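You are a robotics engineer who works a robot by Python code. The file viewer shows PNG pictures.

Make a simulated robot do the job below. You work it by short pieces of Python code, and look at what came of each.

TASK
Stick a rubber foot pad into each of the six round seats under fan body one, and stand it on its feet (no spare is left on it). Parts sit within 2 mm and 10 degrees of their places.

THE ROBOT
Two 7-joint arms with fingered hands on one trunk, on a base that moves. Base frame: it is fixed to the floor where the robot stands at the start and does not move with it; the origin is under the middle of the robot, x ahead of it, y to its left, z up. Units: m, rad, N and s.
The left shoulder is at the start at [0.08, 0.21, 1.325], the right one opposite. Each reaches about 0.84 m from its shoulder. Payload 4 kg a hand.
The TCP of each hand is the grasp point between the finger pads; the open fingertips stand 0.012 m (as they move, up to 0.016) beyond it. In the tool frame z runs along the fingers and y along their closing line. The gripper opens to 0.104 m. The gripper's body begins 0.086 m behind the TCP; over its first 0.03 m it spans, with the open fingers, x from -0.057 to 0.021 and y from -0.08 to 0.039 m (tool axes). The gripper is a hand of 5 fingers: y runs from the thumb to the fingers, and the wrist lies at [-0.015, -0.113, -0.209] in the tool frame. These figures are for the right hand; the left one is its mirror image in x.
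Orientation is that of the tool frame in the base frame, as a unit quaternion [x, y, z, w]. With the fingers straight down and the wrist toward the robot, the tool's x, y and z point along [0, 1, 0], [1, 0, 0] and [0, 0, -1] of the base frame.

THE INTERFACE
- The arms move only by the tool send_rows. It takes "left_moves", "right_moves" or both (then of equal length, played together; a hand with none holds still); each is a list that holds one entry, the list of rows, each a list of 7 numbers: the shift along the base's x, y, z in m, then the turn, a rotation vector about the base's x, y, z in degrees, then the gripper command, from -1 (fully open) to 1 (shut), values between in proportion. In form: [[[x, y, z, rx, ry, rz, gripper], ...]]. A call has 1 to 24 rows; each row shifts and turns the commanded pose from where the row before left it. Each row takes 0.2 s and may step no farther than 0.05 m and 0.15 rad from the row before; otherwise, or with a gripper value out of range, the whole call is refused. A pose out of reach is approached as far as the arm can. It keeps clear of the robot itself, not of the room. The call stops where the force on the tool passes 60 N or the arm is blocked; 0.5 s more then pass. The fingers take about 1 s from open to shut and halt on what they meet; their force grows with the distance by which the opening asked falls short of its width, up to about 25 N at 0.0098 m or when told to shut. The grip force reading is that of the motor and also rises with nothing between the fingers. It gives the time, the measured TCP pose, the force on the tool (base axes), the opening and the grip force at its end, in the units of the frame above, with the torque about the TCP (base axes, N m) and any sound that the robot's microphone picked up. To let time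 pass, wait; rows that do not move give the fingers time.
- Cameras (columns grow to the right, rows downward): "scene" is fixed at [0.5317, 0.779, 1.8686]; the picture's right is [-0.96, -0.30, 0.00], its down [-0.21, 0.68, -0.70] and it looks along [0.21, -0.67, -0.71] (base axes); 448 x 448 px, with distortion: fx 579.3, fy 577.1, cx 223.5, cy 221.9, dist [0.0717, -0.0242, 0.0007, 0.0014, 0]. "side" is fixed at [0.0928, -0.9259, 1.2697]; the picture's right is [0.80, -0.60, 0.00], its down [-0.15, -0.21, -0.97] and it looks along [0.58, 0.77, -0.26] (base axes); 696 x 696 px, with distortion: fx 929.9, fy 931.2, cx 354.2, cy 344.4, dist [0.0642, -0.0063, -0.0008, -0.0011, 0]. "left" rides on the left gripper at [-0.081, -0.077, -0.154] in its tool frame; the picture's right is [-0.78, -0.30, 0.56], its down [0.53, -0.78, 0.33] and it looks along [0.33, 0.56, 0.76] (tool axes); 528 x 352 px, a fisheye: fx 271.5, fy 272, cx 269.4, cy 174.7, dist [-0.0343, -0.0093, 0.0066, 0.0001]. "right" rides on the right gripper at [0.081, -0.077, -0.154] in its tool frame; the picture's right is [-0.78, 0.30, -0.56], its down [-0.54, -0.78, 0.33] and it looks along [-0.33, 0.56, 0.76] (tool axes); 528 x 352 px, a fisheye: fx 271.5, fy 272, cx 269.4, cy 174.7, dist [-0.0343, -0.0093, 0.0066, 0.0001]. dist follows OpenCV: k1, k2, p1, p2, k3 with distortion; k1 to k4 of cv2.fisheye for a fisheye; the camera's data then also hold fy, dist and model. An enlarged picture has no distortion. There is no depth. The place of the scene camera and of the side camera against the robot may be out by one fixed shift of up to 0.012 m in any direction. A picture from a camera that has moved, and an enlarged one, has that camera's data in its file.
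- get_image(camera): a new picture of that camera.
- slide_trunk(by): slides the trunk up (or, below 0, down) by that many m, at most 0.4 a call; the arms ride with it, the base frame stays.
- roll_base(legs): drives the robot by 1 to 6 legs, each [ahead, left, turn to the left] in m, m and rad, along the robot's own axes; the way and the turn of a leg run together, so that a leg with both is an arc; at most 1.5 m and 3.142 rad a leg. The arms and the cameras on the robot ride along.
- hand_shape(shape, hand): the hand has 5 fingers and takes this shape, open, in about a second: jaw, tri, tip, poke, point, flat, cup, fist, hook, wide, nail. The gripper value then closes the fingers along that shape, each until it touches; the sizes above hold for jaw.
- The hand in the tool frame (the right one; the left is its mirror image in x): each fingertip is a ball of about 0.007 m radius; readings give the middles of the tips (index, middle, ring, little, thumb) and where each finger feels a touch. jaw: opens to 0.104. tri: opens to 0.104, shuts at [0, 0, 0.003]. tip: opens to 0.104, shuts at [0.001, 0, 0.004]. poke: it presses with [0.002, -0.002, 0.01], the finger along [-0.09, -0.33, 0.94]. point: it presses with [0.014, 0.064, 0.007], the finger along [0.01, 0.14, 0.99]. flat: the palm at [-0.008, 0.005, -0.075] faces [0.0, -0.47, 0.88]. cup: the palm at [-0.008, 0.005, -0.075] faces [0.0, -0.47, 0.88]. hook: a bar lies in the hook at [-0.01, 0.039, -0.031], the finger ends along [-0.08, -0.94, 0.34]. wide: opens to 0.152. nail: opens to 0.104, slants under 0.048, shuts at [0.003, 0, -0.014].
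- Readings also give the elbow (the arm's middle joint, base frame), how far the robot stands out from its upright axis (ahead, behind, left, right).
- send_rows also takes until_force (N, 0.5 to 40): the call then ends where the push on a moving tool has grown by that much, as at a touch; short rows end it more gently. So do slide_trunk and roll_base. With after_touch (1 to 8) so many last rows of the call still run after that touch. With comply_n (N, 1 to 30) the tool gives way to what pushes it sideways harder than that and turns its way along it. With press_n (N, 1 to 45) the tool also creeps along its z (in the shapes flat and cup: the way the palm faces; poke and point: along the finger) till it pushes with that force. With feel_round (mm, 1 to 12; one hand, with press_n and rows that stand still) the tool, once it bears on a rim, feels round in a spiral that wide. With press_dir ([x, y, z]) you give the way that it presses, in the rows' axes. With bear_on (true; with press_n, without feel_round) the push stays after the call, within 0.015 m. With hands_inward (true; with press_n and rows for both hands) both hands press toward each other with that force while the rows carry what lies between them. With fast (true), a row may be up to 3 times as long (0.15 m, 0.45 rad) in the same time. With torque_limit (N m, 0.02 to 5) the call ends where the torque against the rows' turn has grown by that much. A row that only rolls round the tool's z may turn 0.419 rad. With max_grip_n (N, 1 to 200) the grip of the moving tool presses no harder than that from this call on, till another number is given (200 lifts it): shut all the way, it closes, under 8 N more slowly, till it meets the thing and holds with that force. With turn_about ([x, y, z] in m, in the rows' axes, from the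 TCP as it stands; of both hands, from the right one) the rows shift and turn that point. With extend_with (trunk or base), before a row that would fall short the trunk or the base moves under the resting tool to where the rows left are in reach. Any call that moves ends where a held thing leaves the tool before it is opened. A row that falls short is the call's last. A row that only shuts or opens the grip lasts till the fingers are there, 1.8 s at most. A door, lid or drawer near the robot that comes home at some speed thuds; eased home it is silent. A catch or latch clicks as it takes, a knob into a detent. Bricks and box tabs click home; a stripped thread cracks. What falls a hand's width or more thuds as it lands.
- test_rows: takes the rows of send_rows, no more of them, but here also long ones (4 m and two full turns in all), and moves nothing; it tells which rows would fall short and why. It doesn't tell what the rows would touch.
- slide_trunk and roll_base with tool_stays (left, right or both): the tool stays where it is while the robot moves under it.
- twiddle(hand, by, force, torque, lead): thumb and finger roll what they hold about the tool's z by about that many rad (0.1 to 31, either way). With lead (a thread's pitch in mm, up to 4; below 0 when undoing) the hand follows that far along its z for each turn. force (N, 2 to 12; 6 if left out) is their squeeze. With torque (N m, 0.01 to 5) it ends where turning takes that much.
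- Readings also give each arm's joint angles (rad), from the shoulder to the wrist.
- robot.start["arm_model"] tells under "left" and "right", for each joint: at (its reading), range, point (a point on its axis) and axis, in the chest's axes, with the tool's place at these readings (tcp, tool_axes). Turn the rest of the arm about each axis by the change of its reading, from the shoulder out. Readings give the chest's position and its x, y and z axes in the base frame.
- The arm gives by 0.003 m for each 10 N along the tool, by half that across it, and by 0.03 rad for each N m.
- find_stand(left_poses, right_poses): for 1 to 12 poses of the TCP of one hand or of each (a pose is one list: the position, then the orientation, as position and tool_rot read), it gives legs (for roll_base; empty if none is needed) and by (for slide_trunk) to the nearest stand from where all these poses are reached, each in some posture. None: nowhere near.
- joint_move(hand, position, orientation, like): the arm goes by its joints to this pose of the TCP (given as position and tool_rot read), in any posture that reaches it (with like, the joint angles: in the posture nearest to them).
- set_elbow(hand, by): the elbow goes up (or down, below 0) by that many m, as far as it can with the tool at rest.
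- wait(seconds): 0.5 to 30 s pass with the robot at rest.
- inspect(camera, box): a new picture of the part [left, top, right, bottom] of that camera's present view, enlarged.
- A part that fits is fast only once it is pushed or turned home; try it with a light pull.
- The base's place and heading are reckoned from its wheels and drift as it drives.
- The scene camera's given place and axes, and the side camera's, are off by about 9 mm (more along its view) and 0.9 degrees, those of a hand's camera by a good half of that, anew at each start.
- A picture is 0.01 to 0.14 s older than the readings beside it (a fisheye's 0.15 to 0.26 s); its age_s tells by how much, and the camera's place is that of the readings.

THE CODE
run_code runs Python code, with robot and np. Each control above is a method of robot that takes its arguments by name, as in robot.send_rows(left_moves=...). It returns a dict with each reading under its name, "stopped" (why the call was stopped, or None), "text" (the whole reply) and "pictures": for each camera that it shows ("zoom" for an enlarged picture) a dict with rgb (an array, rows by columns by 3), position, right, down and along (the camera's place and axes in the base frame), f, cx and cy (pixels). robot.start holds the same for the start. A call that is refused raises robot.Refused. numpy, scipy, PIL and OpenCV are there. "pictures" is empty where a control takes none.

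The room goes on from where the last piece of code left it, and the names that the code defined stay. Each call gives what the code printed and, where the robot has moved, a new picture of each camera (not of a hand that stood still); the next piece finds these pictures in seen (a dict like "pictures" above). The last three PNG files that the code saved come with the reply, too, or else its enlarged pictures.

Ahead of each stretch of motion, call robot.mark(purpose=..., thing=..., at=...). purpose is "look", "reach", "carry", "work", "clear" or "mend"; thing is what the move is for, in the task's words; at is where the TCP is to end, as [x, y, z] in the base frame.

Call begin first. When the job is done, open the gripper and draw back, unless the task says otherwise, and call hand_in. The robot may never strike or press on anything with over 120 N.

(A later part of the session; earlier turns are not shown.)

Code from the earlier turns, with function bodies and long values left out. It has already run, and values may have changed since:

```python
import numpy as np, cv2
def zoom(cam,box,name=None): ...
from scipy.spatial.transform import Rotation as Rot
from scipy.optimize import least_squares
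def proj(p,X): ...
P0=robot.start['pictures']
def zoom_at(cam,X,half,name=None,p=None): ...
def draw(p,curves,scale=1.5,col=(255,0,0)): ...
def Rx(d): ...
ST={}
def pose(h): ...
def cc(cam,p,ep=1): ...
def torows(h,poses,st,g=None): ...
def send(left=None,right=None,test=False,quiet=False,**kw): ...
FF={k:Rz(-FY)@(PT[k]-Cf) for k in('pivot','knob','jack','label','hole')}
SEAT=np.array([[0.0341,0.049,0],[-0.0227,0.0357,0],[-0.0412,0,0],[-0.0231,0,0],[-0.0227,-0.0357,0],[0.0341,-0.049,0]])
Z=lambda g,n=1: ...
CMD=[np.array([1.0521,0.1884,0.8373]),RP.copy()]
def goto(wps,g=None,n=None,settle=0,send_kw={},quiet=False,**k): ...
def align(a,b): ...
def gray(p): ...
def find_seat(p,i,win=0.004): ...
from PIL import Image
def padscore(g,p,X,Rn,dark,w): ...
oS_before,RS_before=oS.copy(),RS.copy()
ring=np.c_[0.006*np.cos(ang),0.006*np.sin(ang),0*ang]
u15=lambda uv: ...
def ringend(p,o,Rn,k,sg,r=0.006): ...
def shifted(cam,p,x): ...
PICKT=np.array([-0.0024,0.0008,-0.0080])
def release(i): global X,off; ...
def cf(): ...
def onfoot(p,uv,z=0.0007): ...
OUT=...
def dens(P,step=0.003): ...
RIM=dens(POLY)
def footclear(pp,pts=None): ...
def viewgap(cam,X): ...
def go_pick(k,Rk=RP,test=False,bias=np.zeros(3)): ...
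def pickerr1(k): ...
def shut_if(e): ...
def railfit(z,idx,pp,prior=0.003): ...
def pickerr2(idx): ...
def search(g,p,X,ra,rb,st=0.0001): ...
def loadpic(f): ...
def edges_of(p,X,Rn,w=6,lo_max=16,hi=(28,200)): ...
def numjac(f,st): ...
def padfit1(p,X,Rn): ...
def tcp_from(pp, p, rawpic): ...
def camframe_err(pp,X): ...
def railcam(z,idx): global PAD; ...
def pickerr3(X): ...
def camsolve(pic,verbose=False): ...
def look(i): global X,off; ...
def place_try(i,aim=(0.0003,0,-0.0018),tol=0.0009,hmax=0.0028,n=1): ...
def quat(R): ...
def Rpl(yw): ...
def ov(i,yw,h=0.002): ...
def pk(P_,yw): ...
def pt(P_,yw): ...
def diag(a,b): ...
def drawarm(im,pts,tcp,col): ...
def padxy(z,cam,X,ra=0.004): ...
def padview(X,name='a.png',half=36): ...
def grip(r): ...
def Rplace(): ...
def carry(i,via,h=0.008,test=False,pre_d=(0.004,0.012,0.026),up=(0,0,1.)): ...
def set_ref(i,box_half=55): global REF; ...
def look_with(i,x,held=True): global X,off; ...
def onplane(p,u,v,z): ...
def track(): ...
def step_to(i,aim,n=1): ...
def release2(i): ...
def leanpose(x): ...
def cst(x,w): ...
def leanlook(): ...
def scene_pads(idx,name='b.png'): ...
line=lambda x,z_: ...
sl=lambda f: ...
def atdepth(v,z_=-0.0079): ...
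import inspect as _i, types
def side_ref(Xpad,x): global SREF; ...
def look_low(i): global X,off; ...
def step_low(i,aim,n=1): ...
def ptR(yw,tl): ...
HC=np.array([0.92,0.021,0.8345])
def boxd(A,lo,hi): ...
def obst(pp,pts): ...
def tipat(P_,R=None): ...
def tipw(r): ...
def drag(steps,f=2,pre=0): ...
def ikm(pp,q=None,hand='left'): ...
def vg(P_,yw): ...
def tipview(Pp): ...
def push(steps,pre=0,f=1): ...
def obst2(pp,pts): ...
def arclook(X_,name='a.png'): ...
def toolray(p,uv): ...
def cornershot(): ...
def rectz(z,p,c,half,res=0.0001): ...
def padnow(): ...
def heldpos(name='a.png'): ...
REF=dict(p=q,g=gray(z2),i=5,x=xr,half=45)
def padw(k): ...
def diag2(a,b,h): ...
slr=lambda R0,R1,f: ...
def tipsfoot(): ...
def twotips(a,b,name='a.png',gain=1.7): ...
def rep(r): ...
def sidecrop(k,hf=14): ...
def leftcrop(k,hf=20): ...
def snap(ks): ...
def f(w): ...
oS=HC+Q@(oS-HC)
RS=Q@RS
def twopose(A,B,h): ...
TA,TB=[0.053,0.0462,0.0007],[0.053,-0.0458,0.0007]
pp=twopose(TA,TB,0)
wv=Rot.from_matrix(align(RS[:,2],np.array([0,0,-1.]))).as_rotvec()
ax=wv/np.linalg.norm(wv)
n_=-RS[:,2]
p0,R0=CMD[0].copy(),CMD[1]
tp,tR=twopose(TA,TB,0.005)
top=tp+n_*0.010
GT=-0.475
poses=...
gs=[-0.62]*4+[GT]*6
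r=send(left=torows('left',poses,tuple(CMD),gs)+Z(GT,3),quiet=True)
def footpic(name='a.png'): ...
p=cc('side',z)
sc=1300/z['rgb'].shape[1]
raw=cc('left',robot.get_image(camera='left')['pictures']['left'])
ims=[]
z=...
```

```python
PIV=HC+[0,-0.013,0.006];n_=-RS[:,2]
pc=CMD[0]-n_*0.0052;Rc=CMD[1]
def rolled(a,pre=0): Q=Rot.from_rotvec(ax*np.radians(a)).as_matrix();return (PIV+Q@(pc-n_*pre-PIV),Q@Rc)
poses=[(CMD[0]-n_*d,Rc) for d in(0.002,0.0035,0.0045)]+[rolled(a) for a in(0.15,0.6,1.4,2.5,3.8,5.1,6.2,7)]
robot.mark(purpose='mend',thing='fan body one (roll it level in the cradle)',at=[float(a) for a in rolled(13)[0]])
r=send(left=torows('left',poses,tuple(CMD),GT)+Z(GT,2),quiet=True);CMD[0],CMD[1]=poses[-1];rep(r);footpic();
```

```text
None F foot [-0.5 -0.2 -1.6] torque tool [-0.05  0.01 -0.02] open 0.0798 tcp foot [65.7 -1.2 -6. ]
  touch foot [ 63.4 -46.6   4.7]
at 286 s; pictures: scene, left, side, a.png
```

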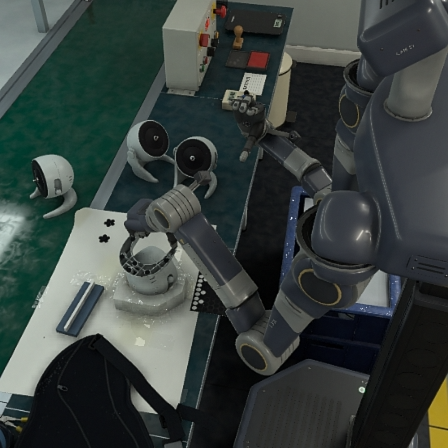

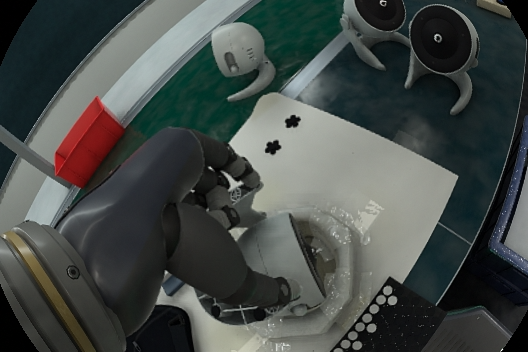

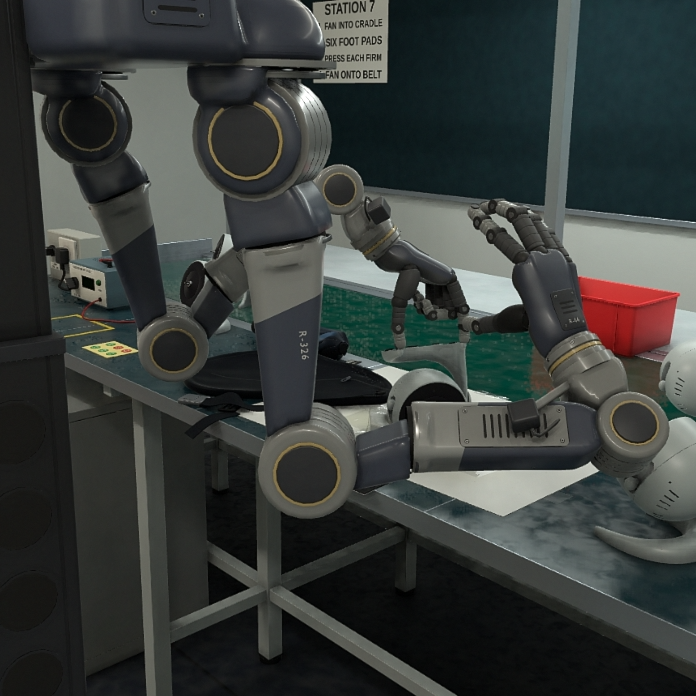

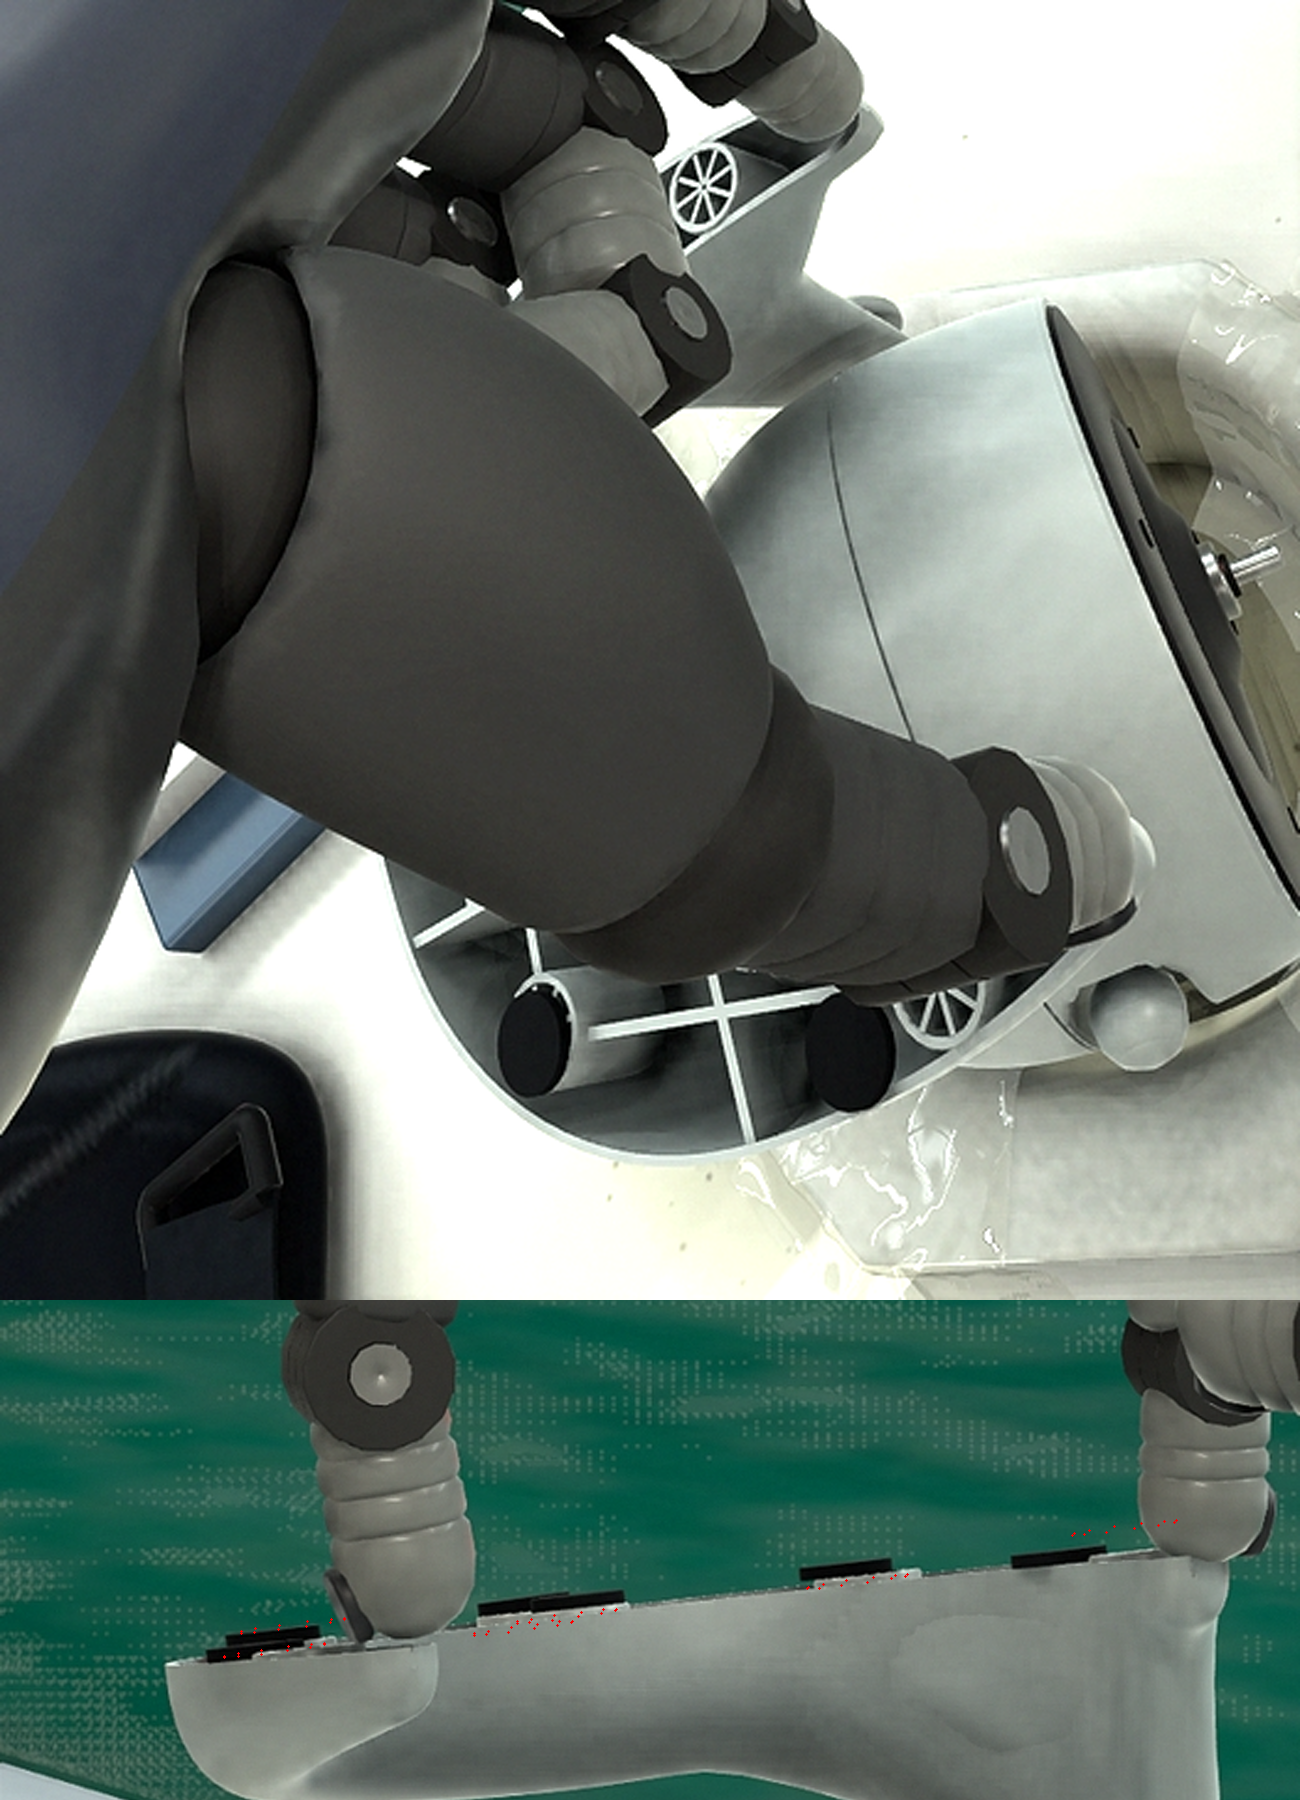

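```python
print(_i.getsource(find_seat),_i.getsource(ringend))
zc=zoom('scene',[112,222,187,297]);Image.fromarray(cv2.resize(np.clip(zc['rgb']*1.7,0,255).astype(np.uint8),None,fx=2.4,fy=2.4,interpolation=cv2.INTER_CUBIC)).save('a.png')
zs1=zoom('side',[375,325,425,375]);zs2=zoom('side',[425,320,475,370])
Image.fromarray(np.hstack([cv2.resize(np.clip(q['rgb']*1.6,0,255).astype(np.uint8),(900,900),interpolation=cv2.INTER_CUBIC)[200:750] for q in(zs1,zs2)])).save('b.png');print(zs1['rgb'].shape)
```

```text
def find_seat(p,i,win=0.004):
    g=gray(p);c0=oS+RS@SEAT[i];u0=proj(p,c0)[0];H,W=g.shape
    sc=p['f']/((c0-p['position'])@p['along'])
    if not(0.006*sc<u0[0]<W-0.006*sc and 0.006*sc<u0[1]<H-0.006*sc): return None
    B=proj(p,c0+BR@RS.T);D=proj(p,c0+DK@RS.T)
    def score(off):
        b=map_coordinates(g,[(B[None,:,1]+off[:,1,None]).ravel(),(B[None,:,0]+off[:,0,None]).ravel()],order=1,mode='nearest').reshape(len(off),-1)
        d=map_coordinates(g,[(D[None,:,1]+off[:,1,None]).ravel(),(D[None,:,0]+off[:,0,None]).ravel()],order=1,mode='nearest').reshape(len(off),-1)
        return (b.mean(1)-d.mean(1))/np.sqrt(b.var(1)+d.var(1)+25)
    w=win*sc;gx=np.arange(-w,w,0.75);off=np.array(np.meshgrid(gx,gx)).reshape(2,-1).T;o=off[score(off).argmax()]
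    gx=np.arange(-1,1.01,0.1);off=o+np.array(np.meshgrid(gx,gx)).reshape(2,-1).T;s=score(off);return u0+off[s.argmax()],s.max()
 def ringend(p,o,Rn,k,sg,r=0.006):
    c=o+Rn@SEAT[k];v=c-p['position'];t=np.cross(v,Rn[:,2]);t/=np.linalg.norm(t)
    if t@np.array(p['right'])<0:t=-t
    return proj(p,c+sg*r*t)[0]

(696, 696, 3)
at 286 s; pictures: a.png, b.png
```

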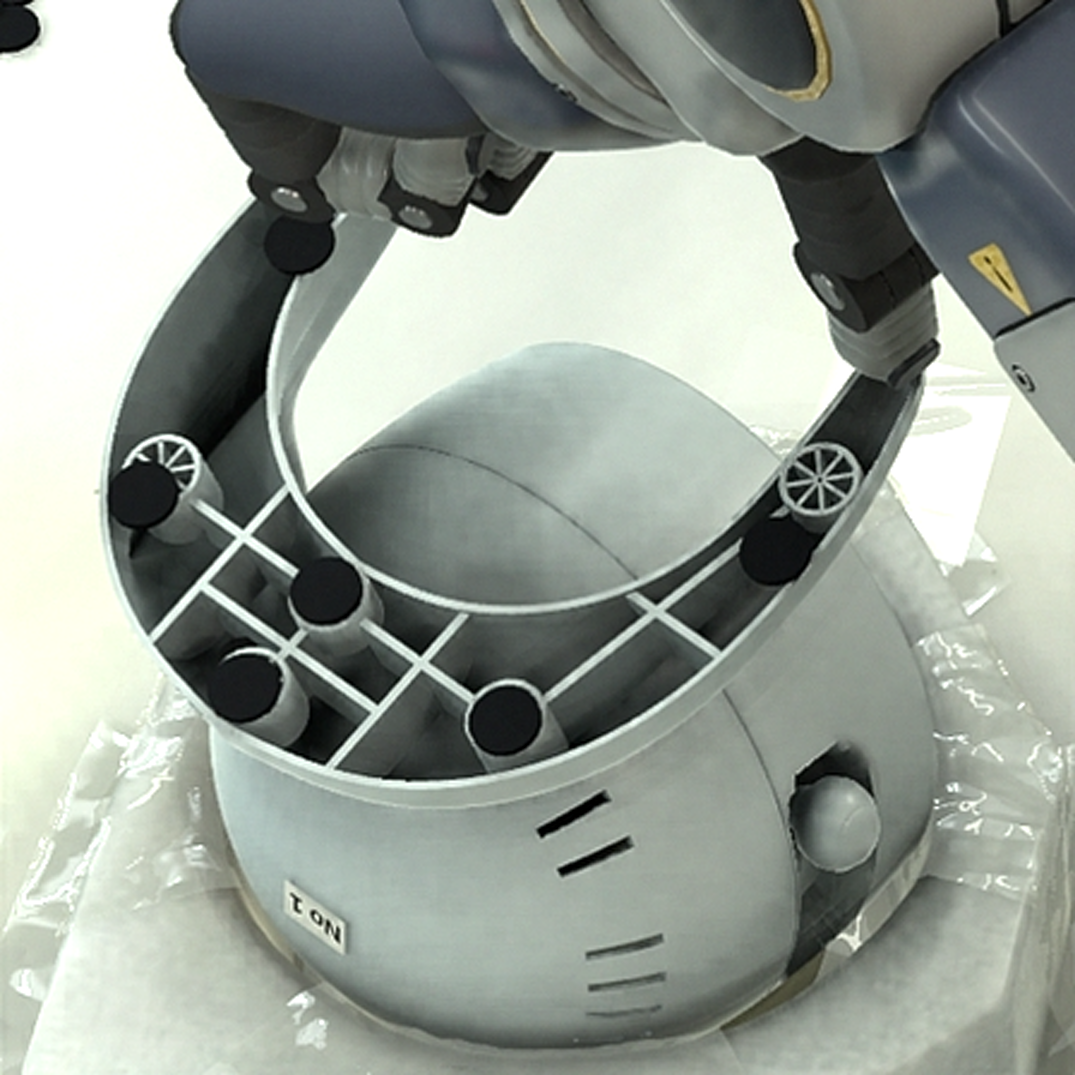

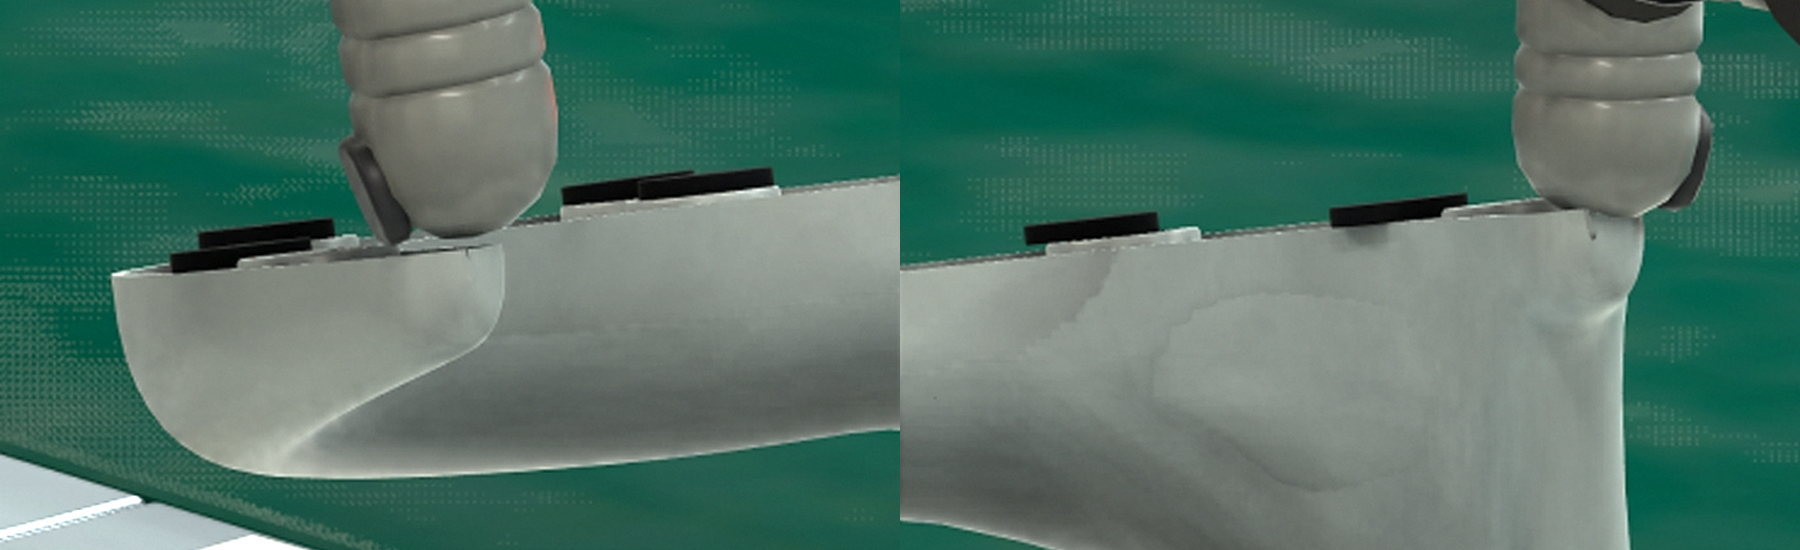

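```python
def refit(side_obs,scene_obs,left=True,prior=0.01):
    """side_obs: (picture, seat, -1/+1 end, uv); scene_obs: (picture, foot point, uv)"""
    global oS,RS
    def f(x):
        Rn=Rot.from_rotvec(x[3:6]).as_matrix()@RS;o=oS+x[:3]
        r=[(proj(p,o+Rn@P_)[0]-uv)/sg for p,P_,uv,sg in scene_obs]+[(ringend(p,o,Rn,k,sg)-uv)/np.array([2.5,1.5]) for p,k,sg,uv in side_obs]
        return np.concatenate(r+[x[:3]/prior,x[3:]/0.1])
    s=least_squares(f,np.zeros(6),x_scale=[.001]*3+[.01]*3);x=s.x
    oS=oS+x[:3];RS=Rot.from_rotvec(x[3:6]).as_matrix()@RS
    print('moved',np.round(x[:3]*1e3,2),np.round(np.degrees(x[3:6]),2),'res',np.round(s.fun[:-6],1),'tilt',round(np.degrees(np.arccos(-RS[2,2])),1),'head',np.round(oS+RS@np.array([0,0.003,0.0885]),4))
p1,p2,pc_=cc('side',zs1),cc('side',zs2),cc('scene',zc);k9=696/900
sd=lambda u,v:np.array([u,v+200])*k9
side_obs=[(p1,0,-1,sd(238,259)),(p1,3,1,sd(780,186)),(p1,2,-1,sd(561,207)),(p2,4,-1,sd(1047-900,244)),(p2,4,1,sd(1200-900,228)),(p2,5,-1,sd(1443-900,210)),(p1,1,1,sd(357,235))]
sc_obs=[(pc_,SEAT[0],(np.array([819,480])+.5)/2.4-.5,0.7),(pc_,SEAT[4],(np.array([162,469])+.5)/2.4-.5,1.0),(pc_,SEAT[1],(np.array([506,716])+.5)/2.4-.5,1.5),(pc_,SEAT[3],(np.array([327,595])+.5)/2.4-.5,1.5)]
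oS19,RS19=oS.copy(),RS.copy();refit(side_obs,sc_obs);print(RS,np.round(tipsfoot()*1e3,1))
for nm,u,v,zz in(('0',777,551,-0.0005),('5',299,241,-0.0005),('4',144,493,-0.001),('1',505,719,-0.001),('2',245,686,-0.001),('3',326,591,-0.001)):
    P_=onplane(pc_,u/2.4,v/2.4,zz);print(nm,np.round(P_*1e3,1),np.round((P_-SEAT[int(nm)])*1e3,1))
RIBX={'a':onplane(pc_,245/2.4,535/2.4,0.0007),'b':onplane(pc_,421/2.4,660/2.4,0.0007),'c':onplane(pc_,654/2.4,607/2.4,0.0007),'d':onplane(pc_,287/2.4,650/2.4,0.0007)};print(RIBX)
```

```text
moved [-2.59 -5.26  0.93] [ 3.26 -1.13  0.35] res [-0.4 -0.5 -0.3 -0.2 -0.6 -0.1  0.5 -0.6  0.2  0.2 -0.9  0.2  1.  -0.1
  0.8  0.1 -0.9 -0.  -0.7  0.  -0.5  0. ] tilt 16.2 head [0.9192 0.0205 0.8336]
[[-0.374  -0.9258 -0.0552]
 [-0.8862  0.3743 -0.273 ]
 [ 0.2734 -0.0532 -0.9604]] [[ 59.4  45.3  -8.9]
 [ 59.6 -46.3  -4.8]]
0 [21.3 52.1 -0.5] [-12.8   3.1  -0.5]
5 [ 18.2 -44.3  -0.5] [-15.9   4.7  -0.5]
4 [-27.5 -34.3  -1. ] [-4.8  1.4 -1. ]
1 [-23.2  36.9  -1. ] [-0.5  1.2 -1. ]
2 [-42.    0.7  -1. ] [-0.8  0.7 -1. ]
3 [-23.3   0.2  -1. ] [-0.2  0.2 -1. ]
{'a': array([-0.0233, -0.0174,  0.0007]), 'b': array([-0.023 ,  0.019 ,  0.0007]), 'c': array([0.0039, 0.0423, 0.0007]), 'd': array([-0.0336,  0.001 ,  0.0007])}
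at 286 s; pictures: none, as the robot has not moved
```

```python
n_=-RS[:,2];HC=oS+RS@np.array([0,0.003,0.0885]);wv=Rot.from_matrix(align(RS[:,2],np.array([0,0,-1.]))).as_rotvec();ax=wv/np.linalg.norm(wv)
p0,R0=CMD[0].copy(),CMD[1];Rc=twopose(TA,TB,0)[1];print(np.degrees(Rot.from_matrix(Rc@R0.T).as_rotvec()))
bk=-RS[:,0]*0.008
pc=p0+bk-n_*0.0003;PIV=HC
poses=[(p0+n_*0.001,R0),(p0+n_*0.0022,R0),(p0+n_*0.0025+bk*0.5,slr(R0,Rc,0.5)),(p0+n_*0.0022+bk,Rc),(p0+n_*0.001+bk,Rc)]+[rolled(a,0.00008*a) for a in(0,0.4,1.1,2.1,3.3,4.5,5.6,6.5,7)]
r=send(left=torows('left',poses,tuple(CMD),GT)+Z(GT,2),quiet=True);CMD[0],CMD[1]=poses[-1];rep(r)
def foot3():
    global zc,zs1,zs2
    zc=zoom('scene',[112,222,187,297]);Image.fromarray(cv2.resize(np.clip(zc['rgb']*1.7,0,255).astype(np.uint8),None,fx=2.4,fy=2.4,interpolation=cv2.INTER_CUBIC)).save('a.png')
    zs1=zoom('side',[375,325,425,375]);zs2=zoom('side',[425,320,475,370])
    Image.fromarray(np.hstack([cv2.resize(np.clip(q['rgb']*1.6,0,255).astype(np.uint8),(900,900),interpolation=cv2.INTER_CUBIC)[200:750] for q in(zs1,zs2)])).save('b.png')
foot3()
```

```text
[-3.5664  0.4352  0.3285]
None F foot [ 0.3 -0.6 -1.9] torque tool [-0.06 -0.02  0.04] open 0.0774 tcp foot [62.8 -3.3 -2.6]
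  touch foot [ 61.2 -49.8   9. ]
at 290 s; pictures: scene, left, side, a.png, b.png
```

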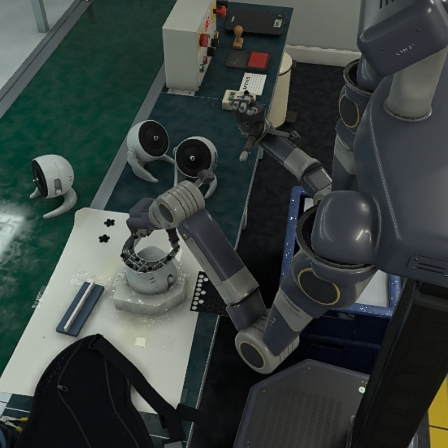

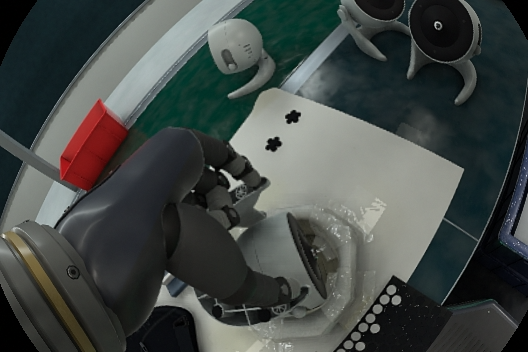

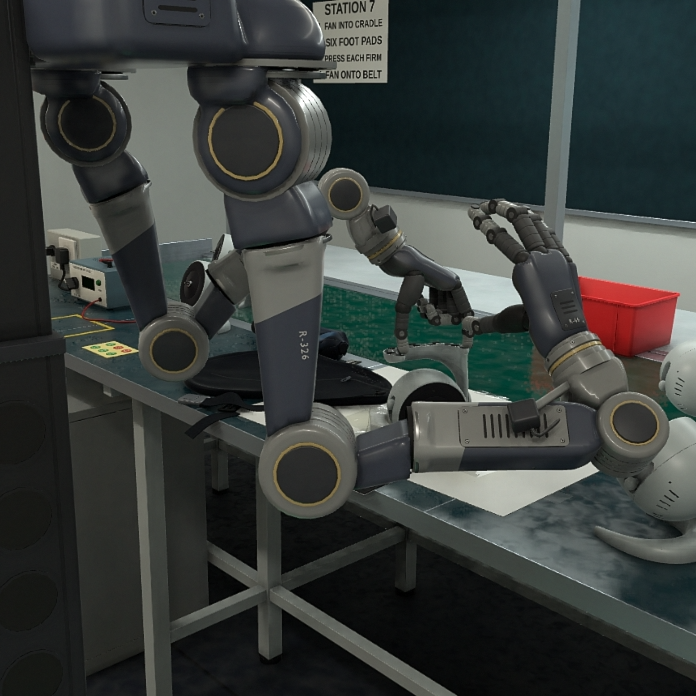

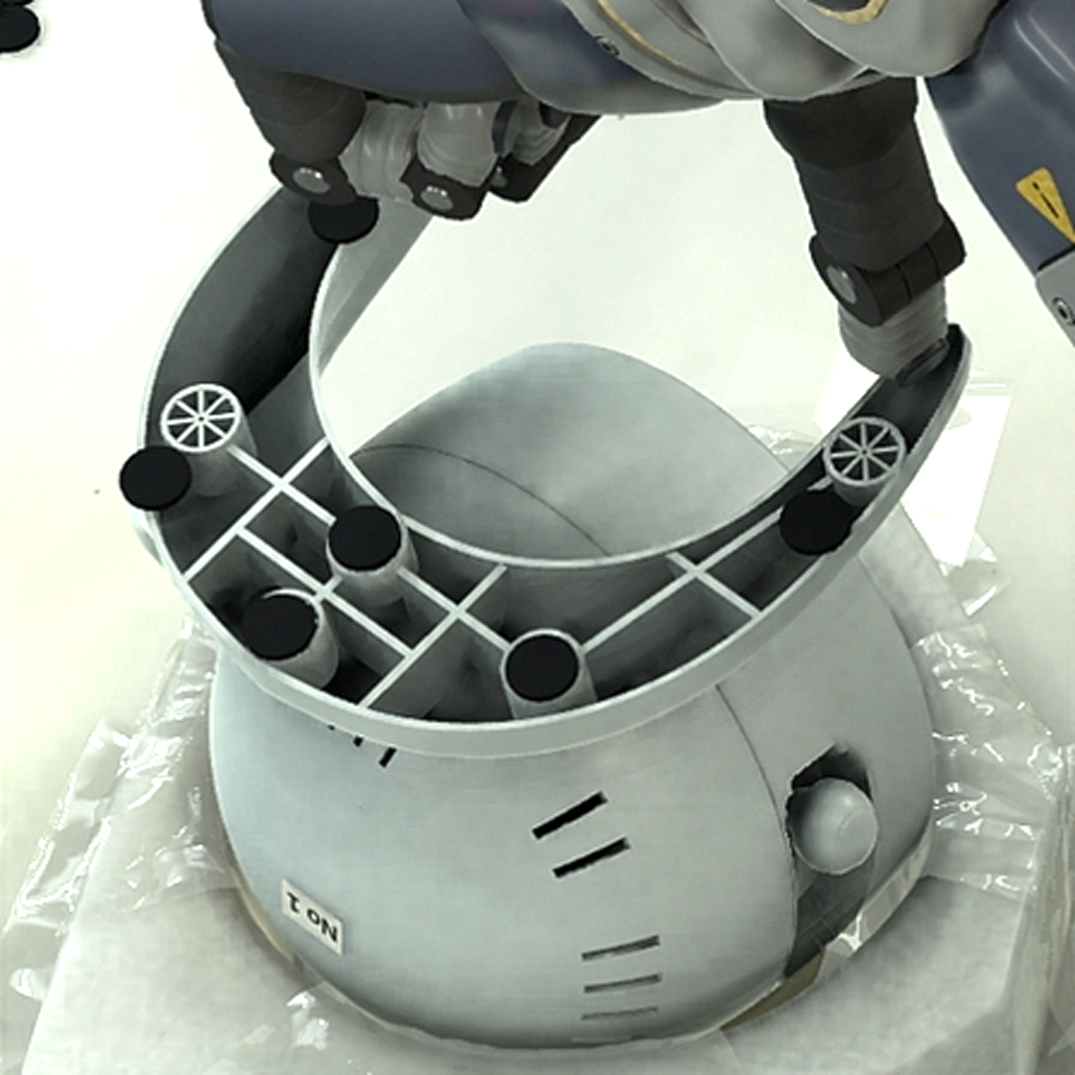

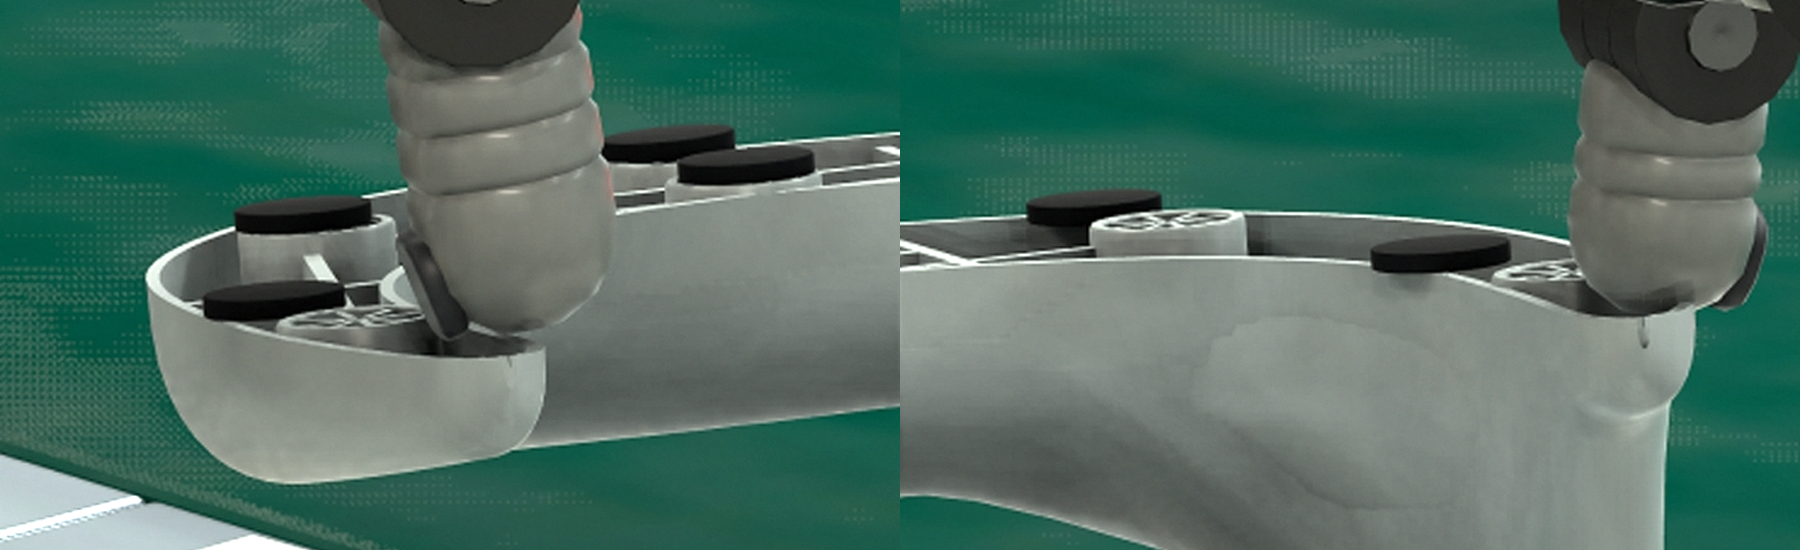

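```python
def fit3(ends,scn):
    p1,p2,pc_=cc('side',zs1),cc('side',zs2),cc('scene',zc)
    so=[((p1,k,sg,sd(u,v)) if u<900 else (p2,k,sg,sd(u-900,v))) for k,sg,u,v in ends]
    refit(so,[(pc_,P_,(np.array([u,v])+.5)/2.4-.5,sg) for P_,u,v,sg in scn]);return pc_
oS16,RS16=oS.copy(),RS.copy()
pc_=fit3([(4,-1,1090,228),(4,1,1245,214),(0,-1,277,327),(5,-1,1493,277),(3,-1,665,187),(3,1,820,176),(1,-1,238,232),(1,1,396,219)],
 [(SEAT[0],865,451,0.7),(SEAT[4],201,417,0.7),(RIBX['a'],281,486,1),(RIBX['b'],458,609,1),(RIBX['c'],694,569,1),(RIBX['d'],325,591,1)])
print(RS,np.round(tipsfoot()*1e3,1))
LOOSE={}
for nm,u,v,zz in(('0',816,521,-0.0002),('5',343,211,-0.0002),('4',155,478,-0.0002),('1',542,667,-0.001),('2',279,625,-0.001),('3',364,538,-0.001)):
    P_=onplane(pc_,u/2.4,v/2.4,zz);print(nm,np.round(P_*1e3,1),np.round((P_-SEAT[int(nm)])*1e3,1));LOOSE[int(nm)]=P_
    if nm in '054': print('  inside rim by',round(cv2.pointPolygonTest((OUT[:,:2]*1e3).astype(np.float32),tuple(map(float,P_[:2]*1e3)),True),1))
```

```text
moved [-3.3  -8.92  1.  ] [ 6.2 -2.5 -0.1] res [-1.   0.5 -0.1 -0.3  1.4 -0.9  0.5  0.1  0.7 -0.5 -0.5  1.5  0.8 -0.5
 -1.   1.3  0.5 -0.4 -0.5  0.3  1.  -1.4 -0.7 -1.4  1.3  0.6 -1.   1.3] tilt 9.7 head [0.9197 0.0209 0.8324]
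[[-0.3849 -0.9228 -0.0131]
 [-0.909   0.3816 -0.1675]
 [ 0.1595 -0.0526 -0.9858]] [[ 53.5  43.   -7.7]
 [ 52.3 -48.8  -6.2]]
0 [20.6 51.8 -0.2] [-13.5   2.8  -0.2]
  inside rim by 5.1
5 [ 17.4 -44.4  -0.2] [-16.7   4.6  -0.2]
  inside rim by 10.8
4 [-34.9 -33.2  -0.2] [-12.2   2.5  -0.2]
  inside rim by 1.9
1 [-23.3  36.9  -1. ] [-0.6  1.2 -1. ]
2 [-42.1   0.5  -1. ] [-0.9  0.5 -1. ]
3 [-23.4   0.1  -1. ] [-0.3  0.1 -1. ]
at 290 s; pictures: none, as the robot has not moved
```

```python
def nailR(ydir,tilt=0):
    y=RS@np.array([ydir[0],ydir[1],0.]);y/=np.linalg.norm(y);z=RS[:,2];return np.c_[np.cross(y,z),y,z]@Rx(tilt)
RN=nailR((-0.2,-0.98),-2);print('index side height change',(RN@np.array([0,0.02,0]))@-RS[:,2])
PK=np.array([0.0006,0.0002,-0.0079]);GN=0.76
LOOSE[4][2]=LOOSE[0][2]=LOOSE[5][2]=0.0
tN=oS+RS@LOOSE[4]-RN@PK;n_=-RS[:,2];p0,R0=CMD[0].copy(),CMD[1]
q0=np.array(ST['left_joint angles']);chest=np.array(ST['chest position']);print(np.round(ikm((tN,RN))[:2],3),np.round(footclear((tN,RN))*1e3))
hv=tN+n_*0.006;a_=p0+n_*0.014;b_=hv+n_*0.02
poses=[(p0+n_*0.001,R0),(p0+n_*0.003,R0),(p0+n_*0.008,R0)]+[(a_*(1-f)+b_*f,slr(R0,RN,f)) for f in(0.05,0.25,0.5,0.75,0.95)]+[(hv+n_*0.012,RN),(hv+n_*0.005,RN),(hv,RN)]
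print([round(float((q[0]-oS)@n_)*1e3) for q in poses])
gs=[GT]*3+[GN]*8
```

```text
index side height change 0.0006979899340500209
[0.    0.647] [  1.   5.  20.  -1.  44.  28.  45.  31.  18.  39.  72.  92. 120. 133.
 139.]
[10, 12, 17, 23, 22, 21, 19, 18, 10, 3, -2]
at 290 s; pictures: none, as the robot has not moved
```

```python
robot.mark(purpose='mend',thing='rubber foot pad (slid off seat 4)',at=[float(a) for a in tN])
r=send(left=torows('left',poses,tuple(CMD),gs)+Z(GN,3),quiet=True,max_grip_n=5);CMD[0],CMD[1]=poses[-1];rep(r)
def npic(Pf,name='a.png',hl=26,hs=22):
    X_=oS+RS@np.array(Pf);raw=cc('left',robot.get_image(camera='left')['pictures']['left']);zl=zoom_at('left',X_,hl,None,raw);zs=zoom_at('side',X_,hs,None,cc('side',P0['side']))
    Image.fromarray(np.hstack([cv2.resize(np.clip(q['rgb']*g_,0,255).astype(np.uint8),(850,850),interpolation=cv2.INTER_CUBIC) for q,g_ in((zl,2.1),(zs,1.7))])).save(name);return raw,zl,zs
def footpad(Pf,raw,zl,ra=0.004):
    p=cc('left',zl);g=cv2.GaussianBlur(zl['rgb'].astype(np.float32).max(2),(0,0),0.8);Pf=np.array(Pf)
    f=lambda a,b,w:padscore(g,p,oS+RS@(Pf+[a,b,0]),RS,16,w)
    b=max((f(a,c,3),a,c) for a in np.arange(-ra,ra,.0005) for c in np.arange(-ra,ra,.0005))
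    b=max((f(a+b[1],c+b[2],1.2),a+b[1],c+b[2]) for a in np.arange(-.0005,.00051,.0001) for c in np.arange(-.0005,.00051,.0001))
    Xs=oS+RS@(Pf+[b[1],b[2],0]);v=camframe_err(raw,Xs)+PICKT-[-0.0013,0.0019,0.0006]
    print('score',round(float(b[0]),2),'shift',np.round(np.array(b[1:])*1e3,1),'pad in tool',np.round(v*1e3,1),'at nail depth',np.round(atdepth(v)*1e3,1));return v
raw,zl,zs=npic(LOOSE[4]);v=footpad(LOOSE[4],raw,zl)
```

```text
None F foot [-0.4 -0.   0.1] torque tool [-0.01 -0.02  0.02] open 0.0124 tcp foot [-33.1 -32.9   1. ]
score 0.36 shift [1.4 1.6] pad in tool [ 1.4 -1.6 -2.3] at nail depth [-1.6 -4.4 -7.9]
at 293 s; pictures: scene, left, side, a.png
```

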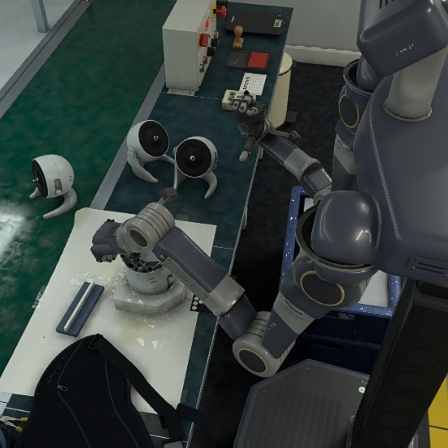

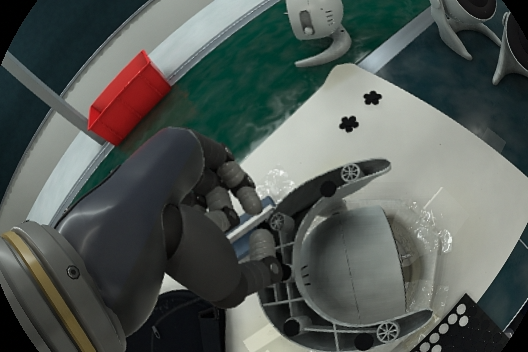

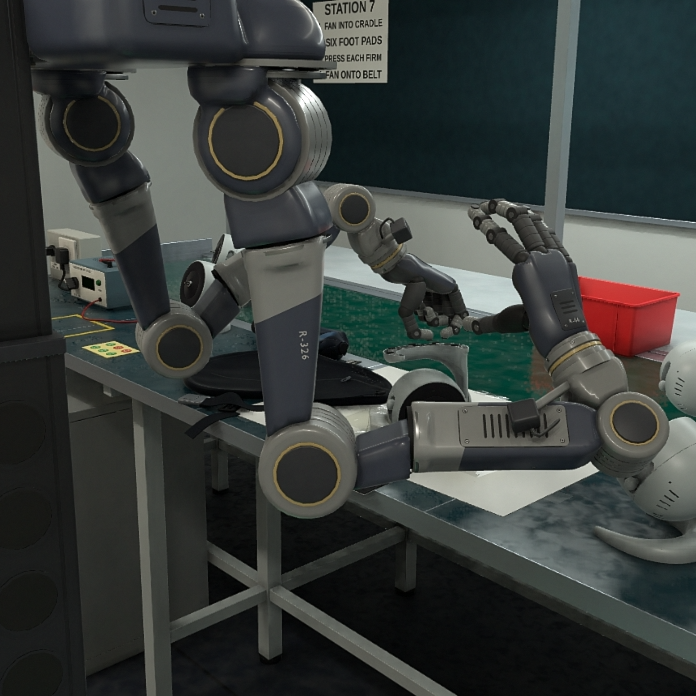

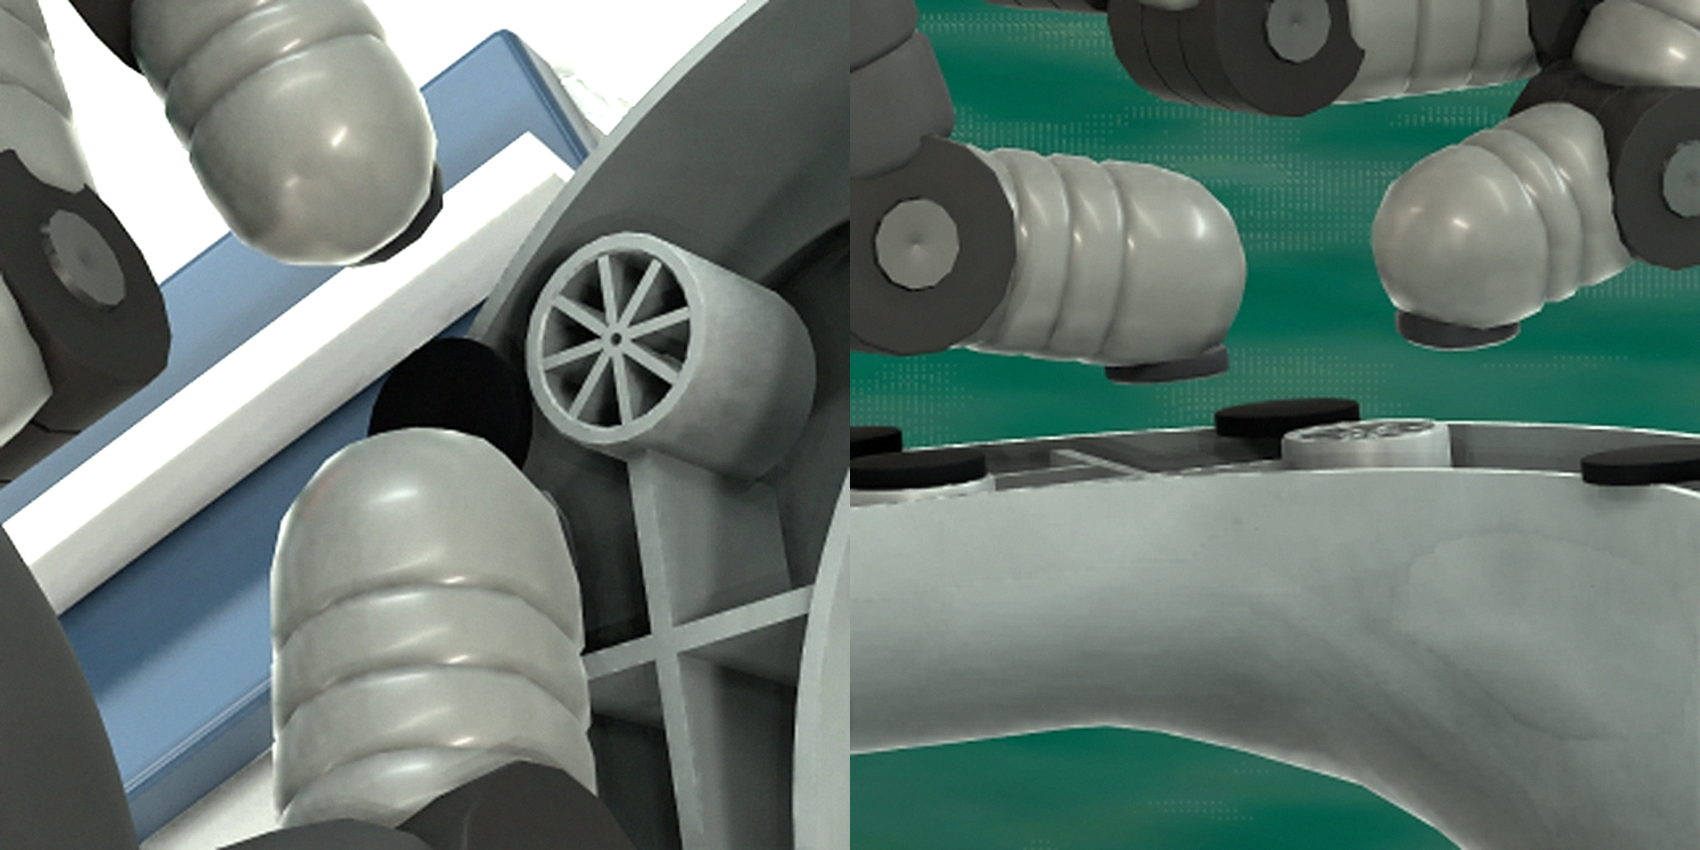

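```python
def set_ref2(i,marks,half=60):
    global REF
    rawL=cc('left',robot.get_image(camera='left')['pictures']['left']);X_=oS+RS@SEAT[i]
    z=zoom_at('left',X_,half,None,rawL);p=cc('left',z);uv,sc_=find_seat(p,i,0.004)
    s=least_squares(lambda x:np.r_[(proj(shifted('left',p,x),X_)[0]-uv)/0.3,x[:3]/0.001,x[3:]/0.003],np.zeros(6),x_scale=[.001]*3+[.01]*3)
    q=shifted('left',p,s.x);print('seat score',round(sc_,1),'cam',np.round(s.x[:3]*1e3,1));REF=dict(p=q,g=gray(z),i=i,x=s.x,half=half,marks=[np.array(m) for m in marks])
    q2=dict(q);q2['rgb']=np.clip(z['rgb']*2.0,0,255).astype(np.uint8)
    Image.fromarray(draw(q2,[oS+np.array(marks)@RS.T,X_+ring[::2]@RS.T],scale=1.8)).save('b.png')
RIMP=lambda P_:RIM[np.linalg.norm(RIM-np.array(P_),axis=1).argmin()]
set_ref2(4,[RIBX['a'],[-0.0135,-0.0178,0.0007],SEAT[5]],half=95)
d=RN@(np.r_[v[:2]-PK[:2],0.0036])
r=goto([(CMD[0]+RN@np.r_[v[:2]-PK[:2],0.002],RN),(CMD[0]+d,RN)],g=GN,n=2,settle=1,quiet=True)
r=send(left=Z(GN,6),press_n=1,quiet=True);rep(r)
raw,zl,zs=npic(LOOSE[4]);v=footpad(LOOSE[4],raw,zl)
```

```text
seat score 5.6 cam [1.3 0.1 0.8]
None F foot [-0.2  0.  -0.1] torque tool [-0.01  0.   -0.01] open 0.0124 tcp foot [-33.6 -31.9   7.6]
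score 0.58 shift [-0.3  1.8] pad in tool [ 1.5  0.8 -7.3] at nail depth [ 1.1  0.5 -7.9]
at 295 s; pictures: scene, left, side, b.png, a.png
```

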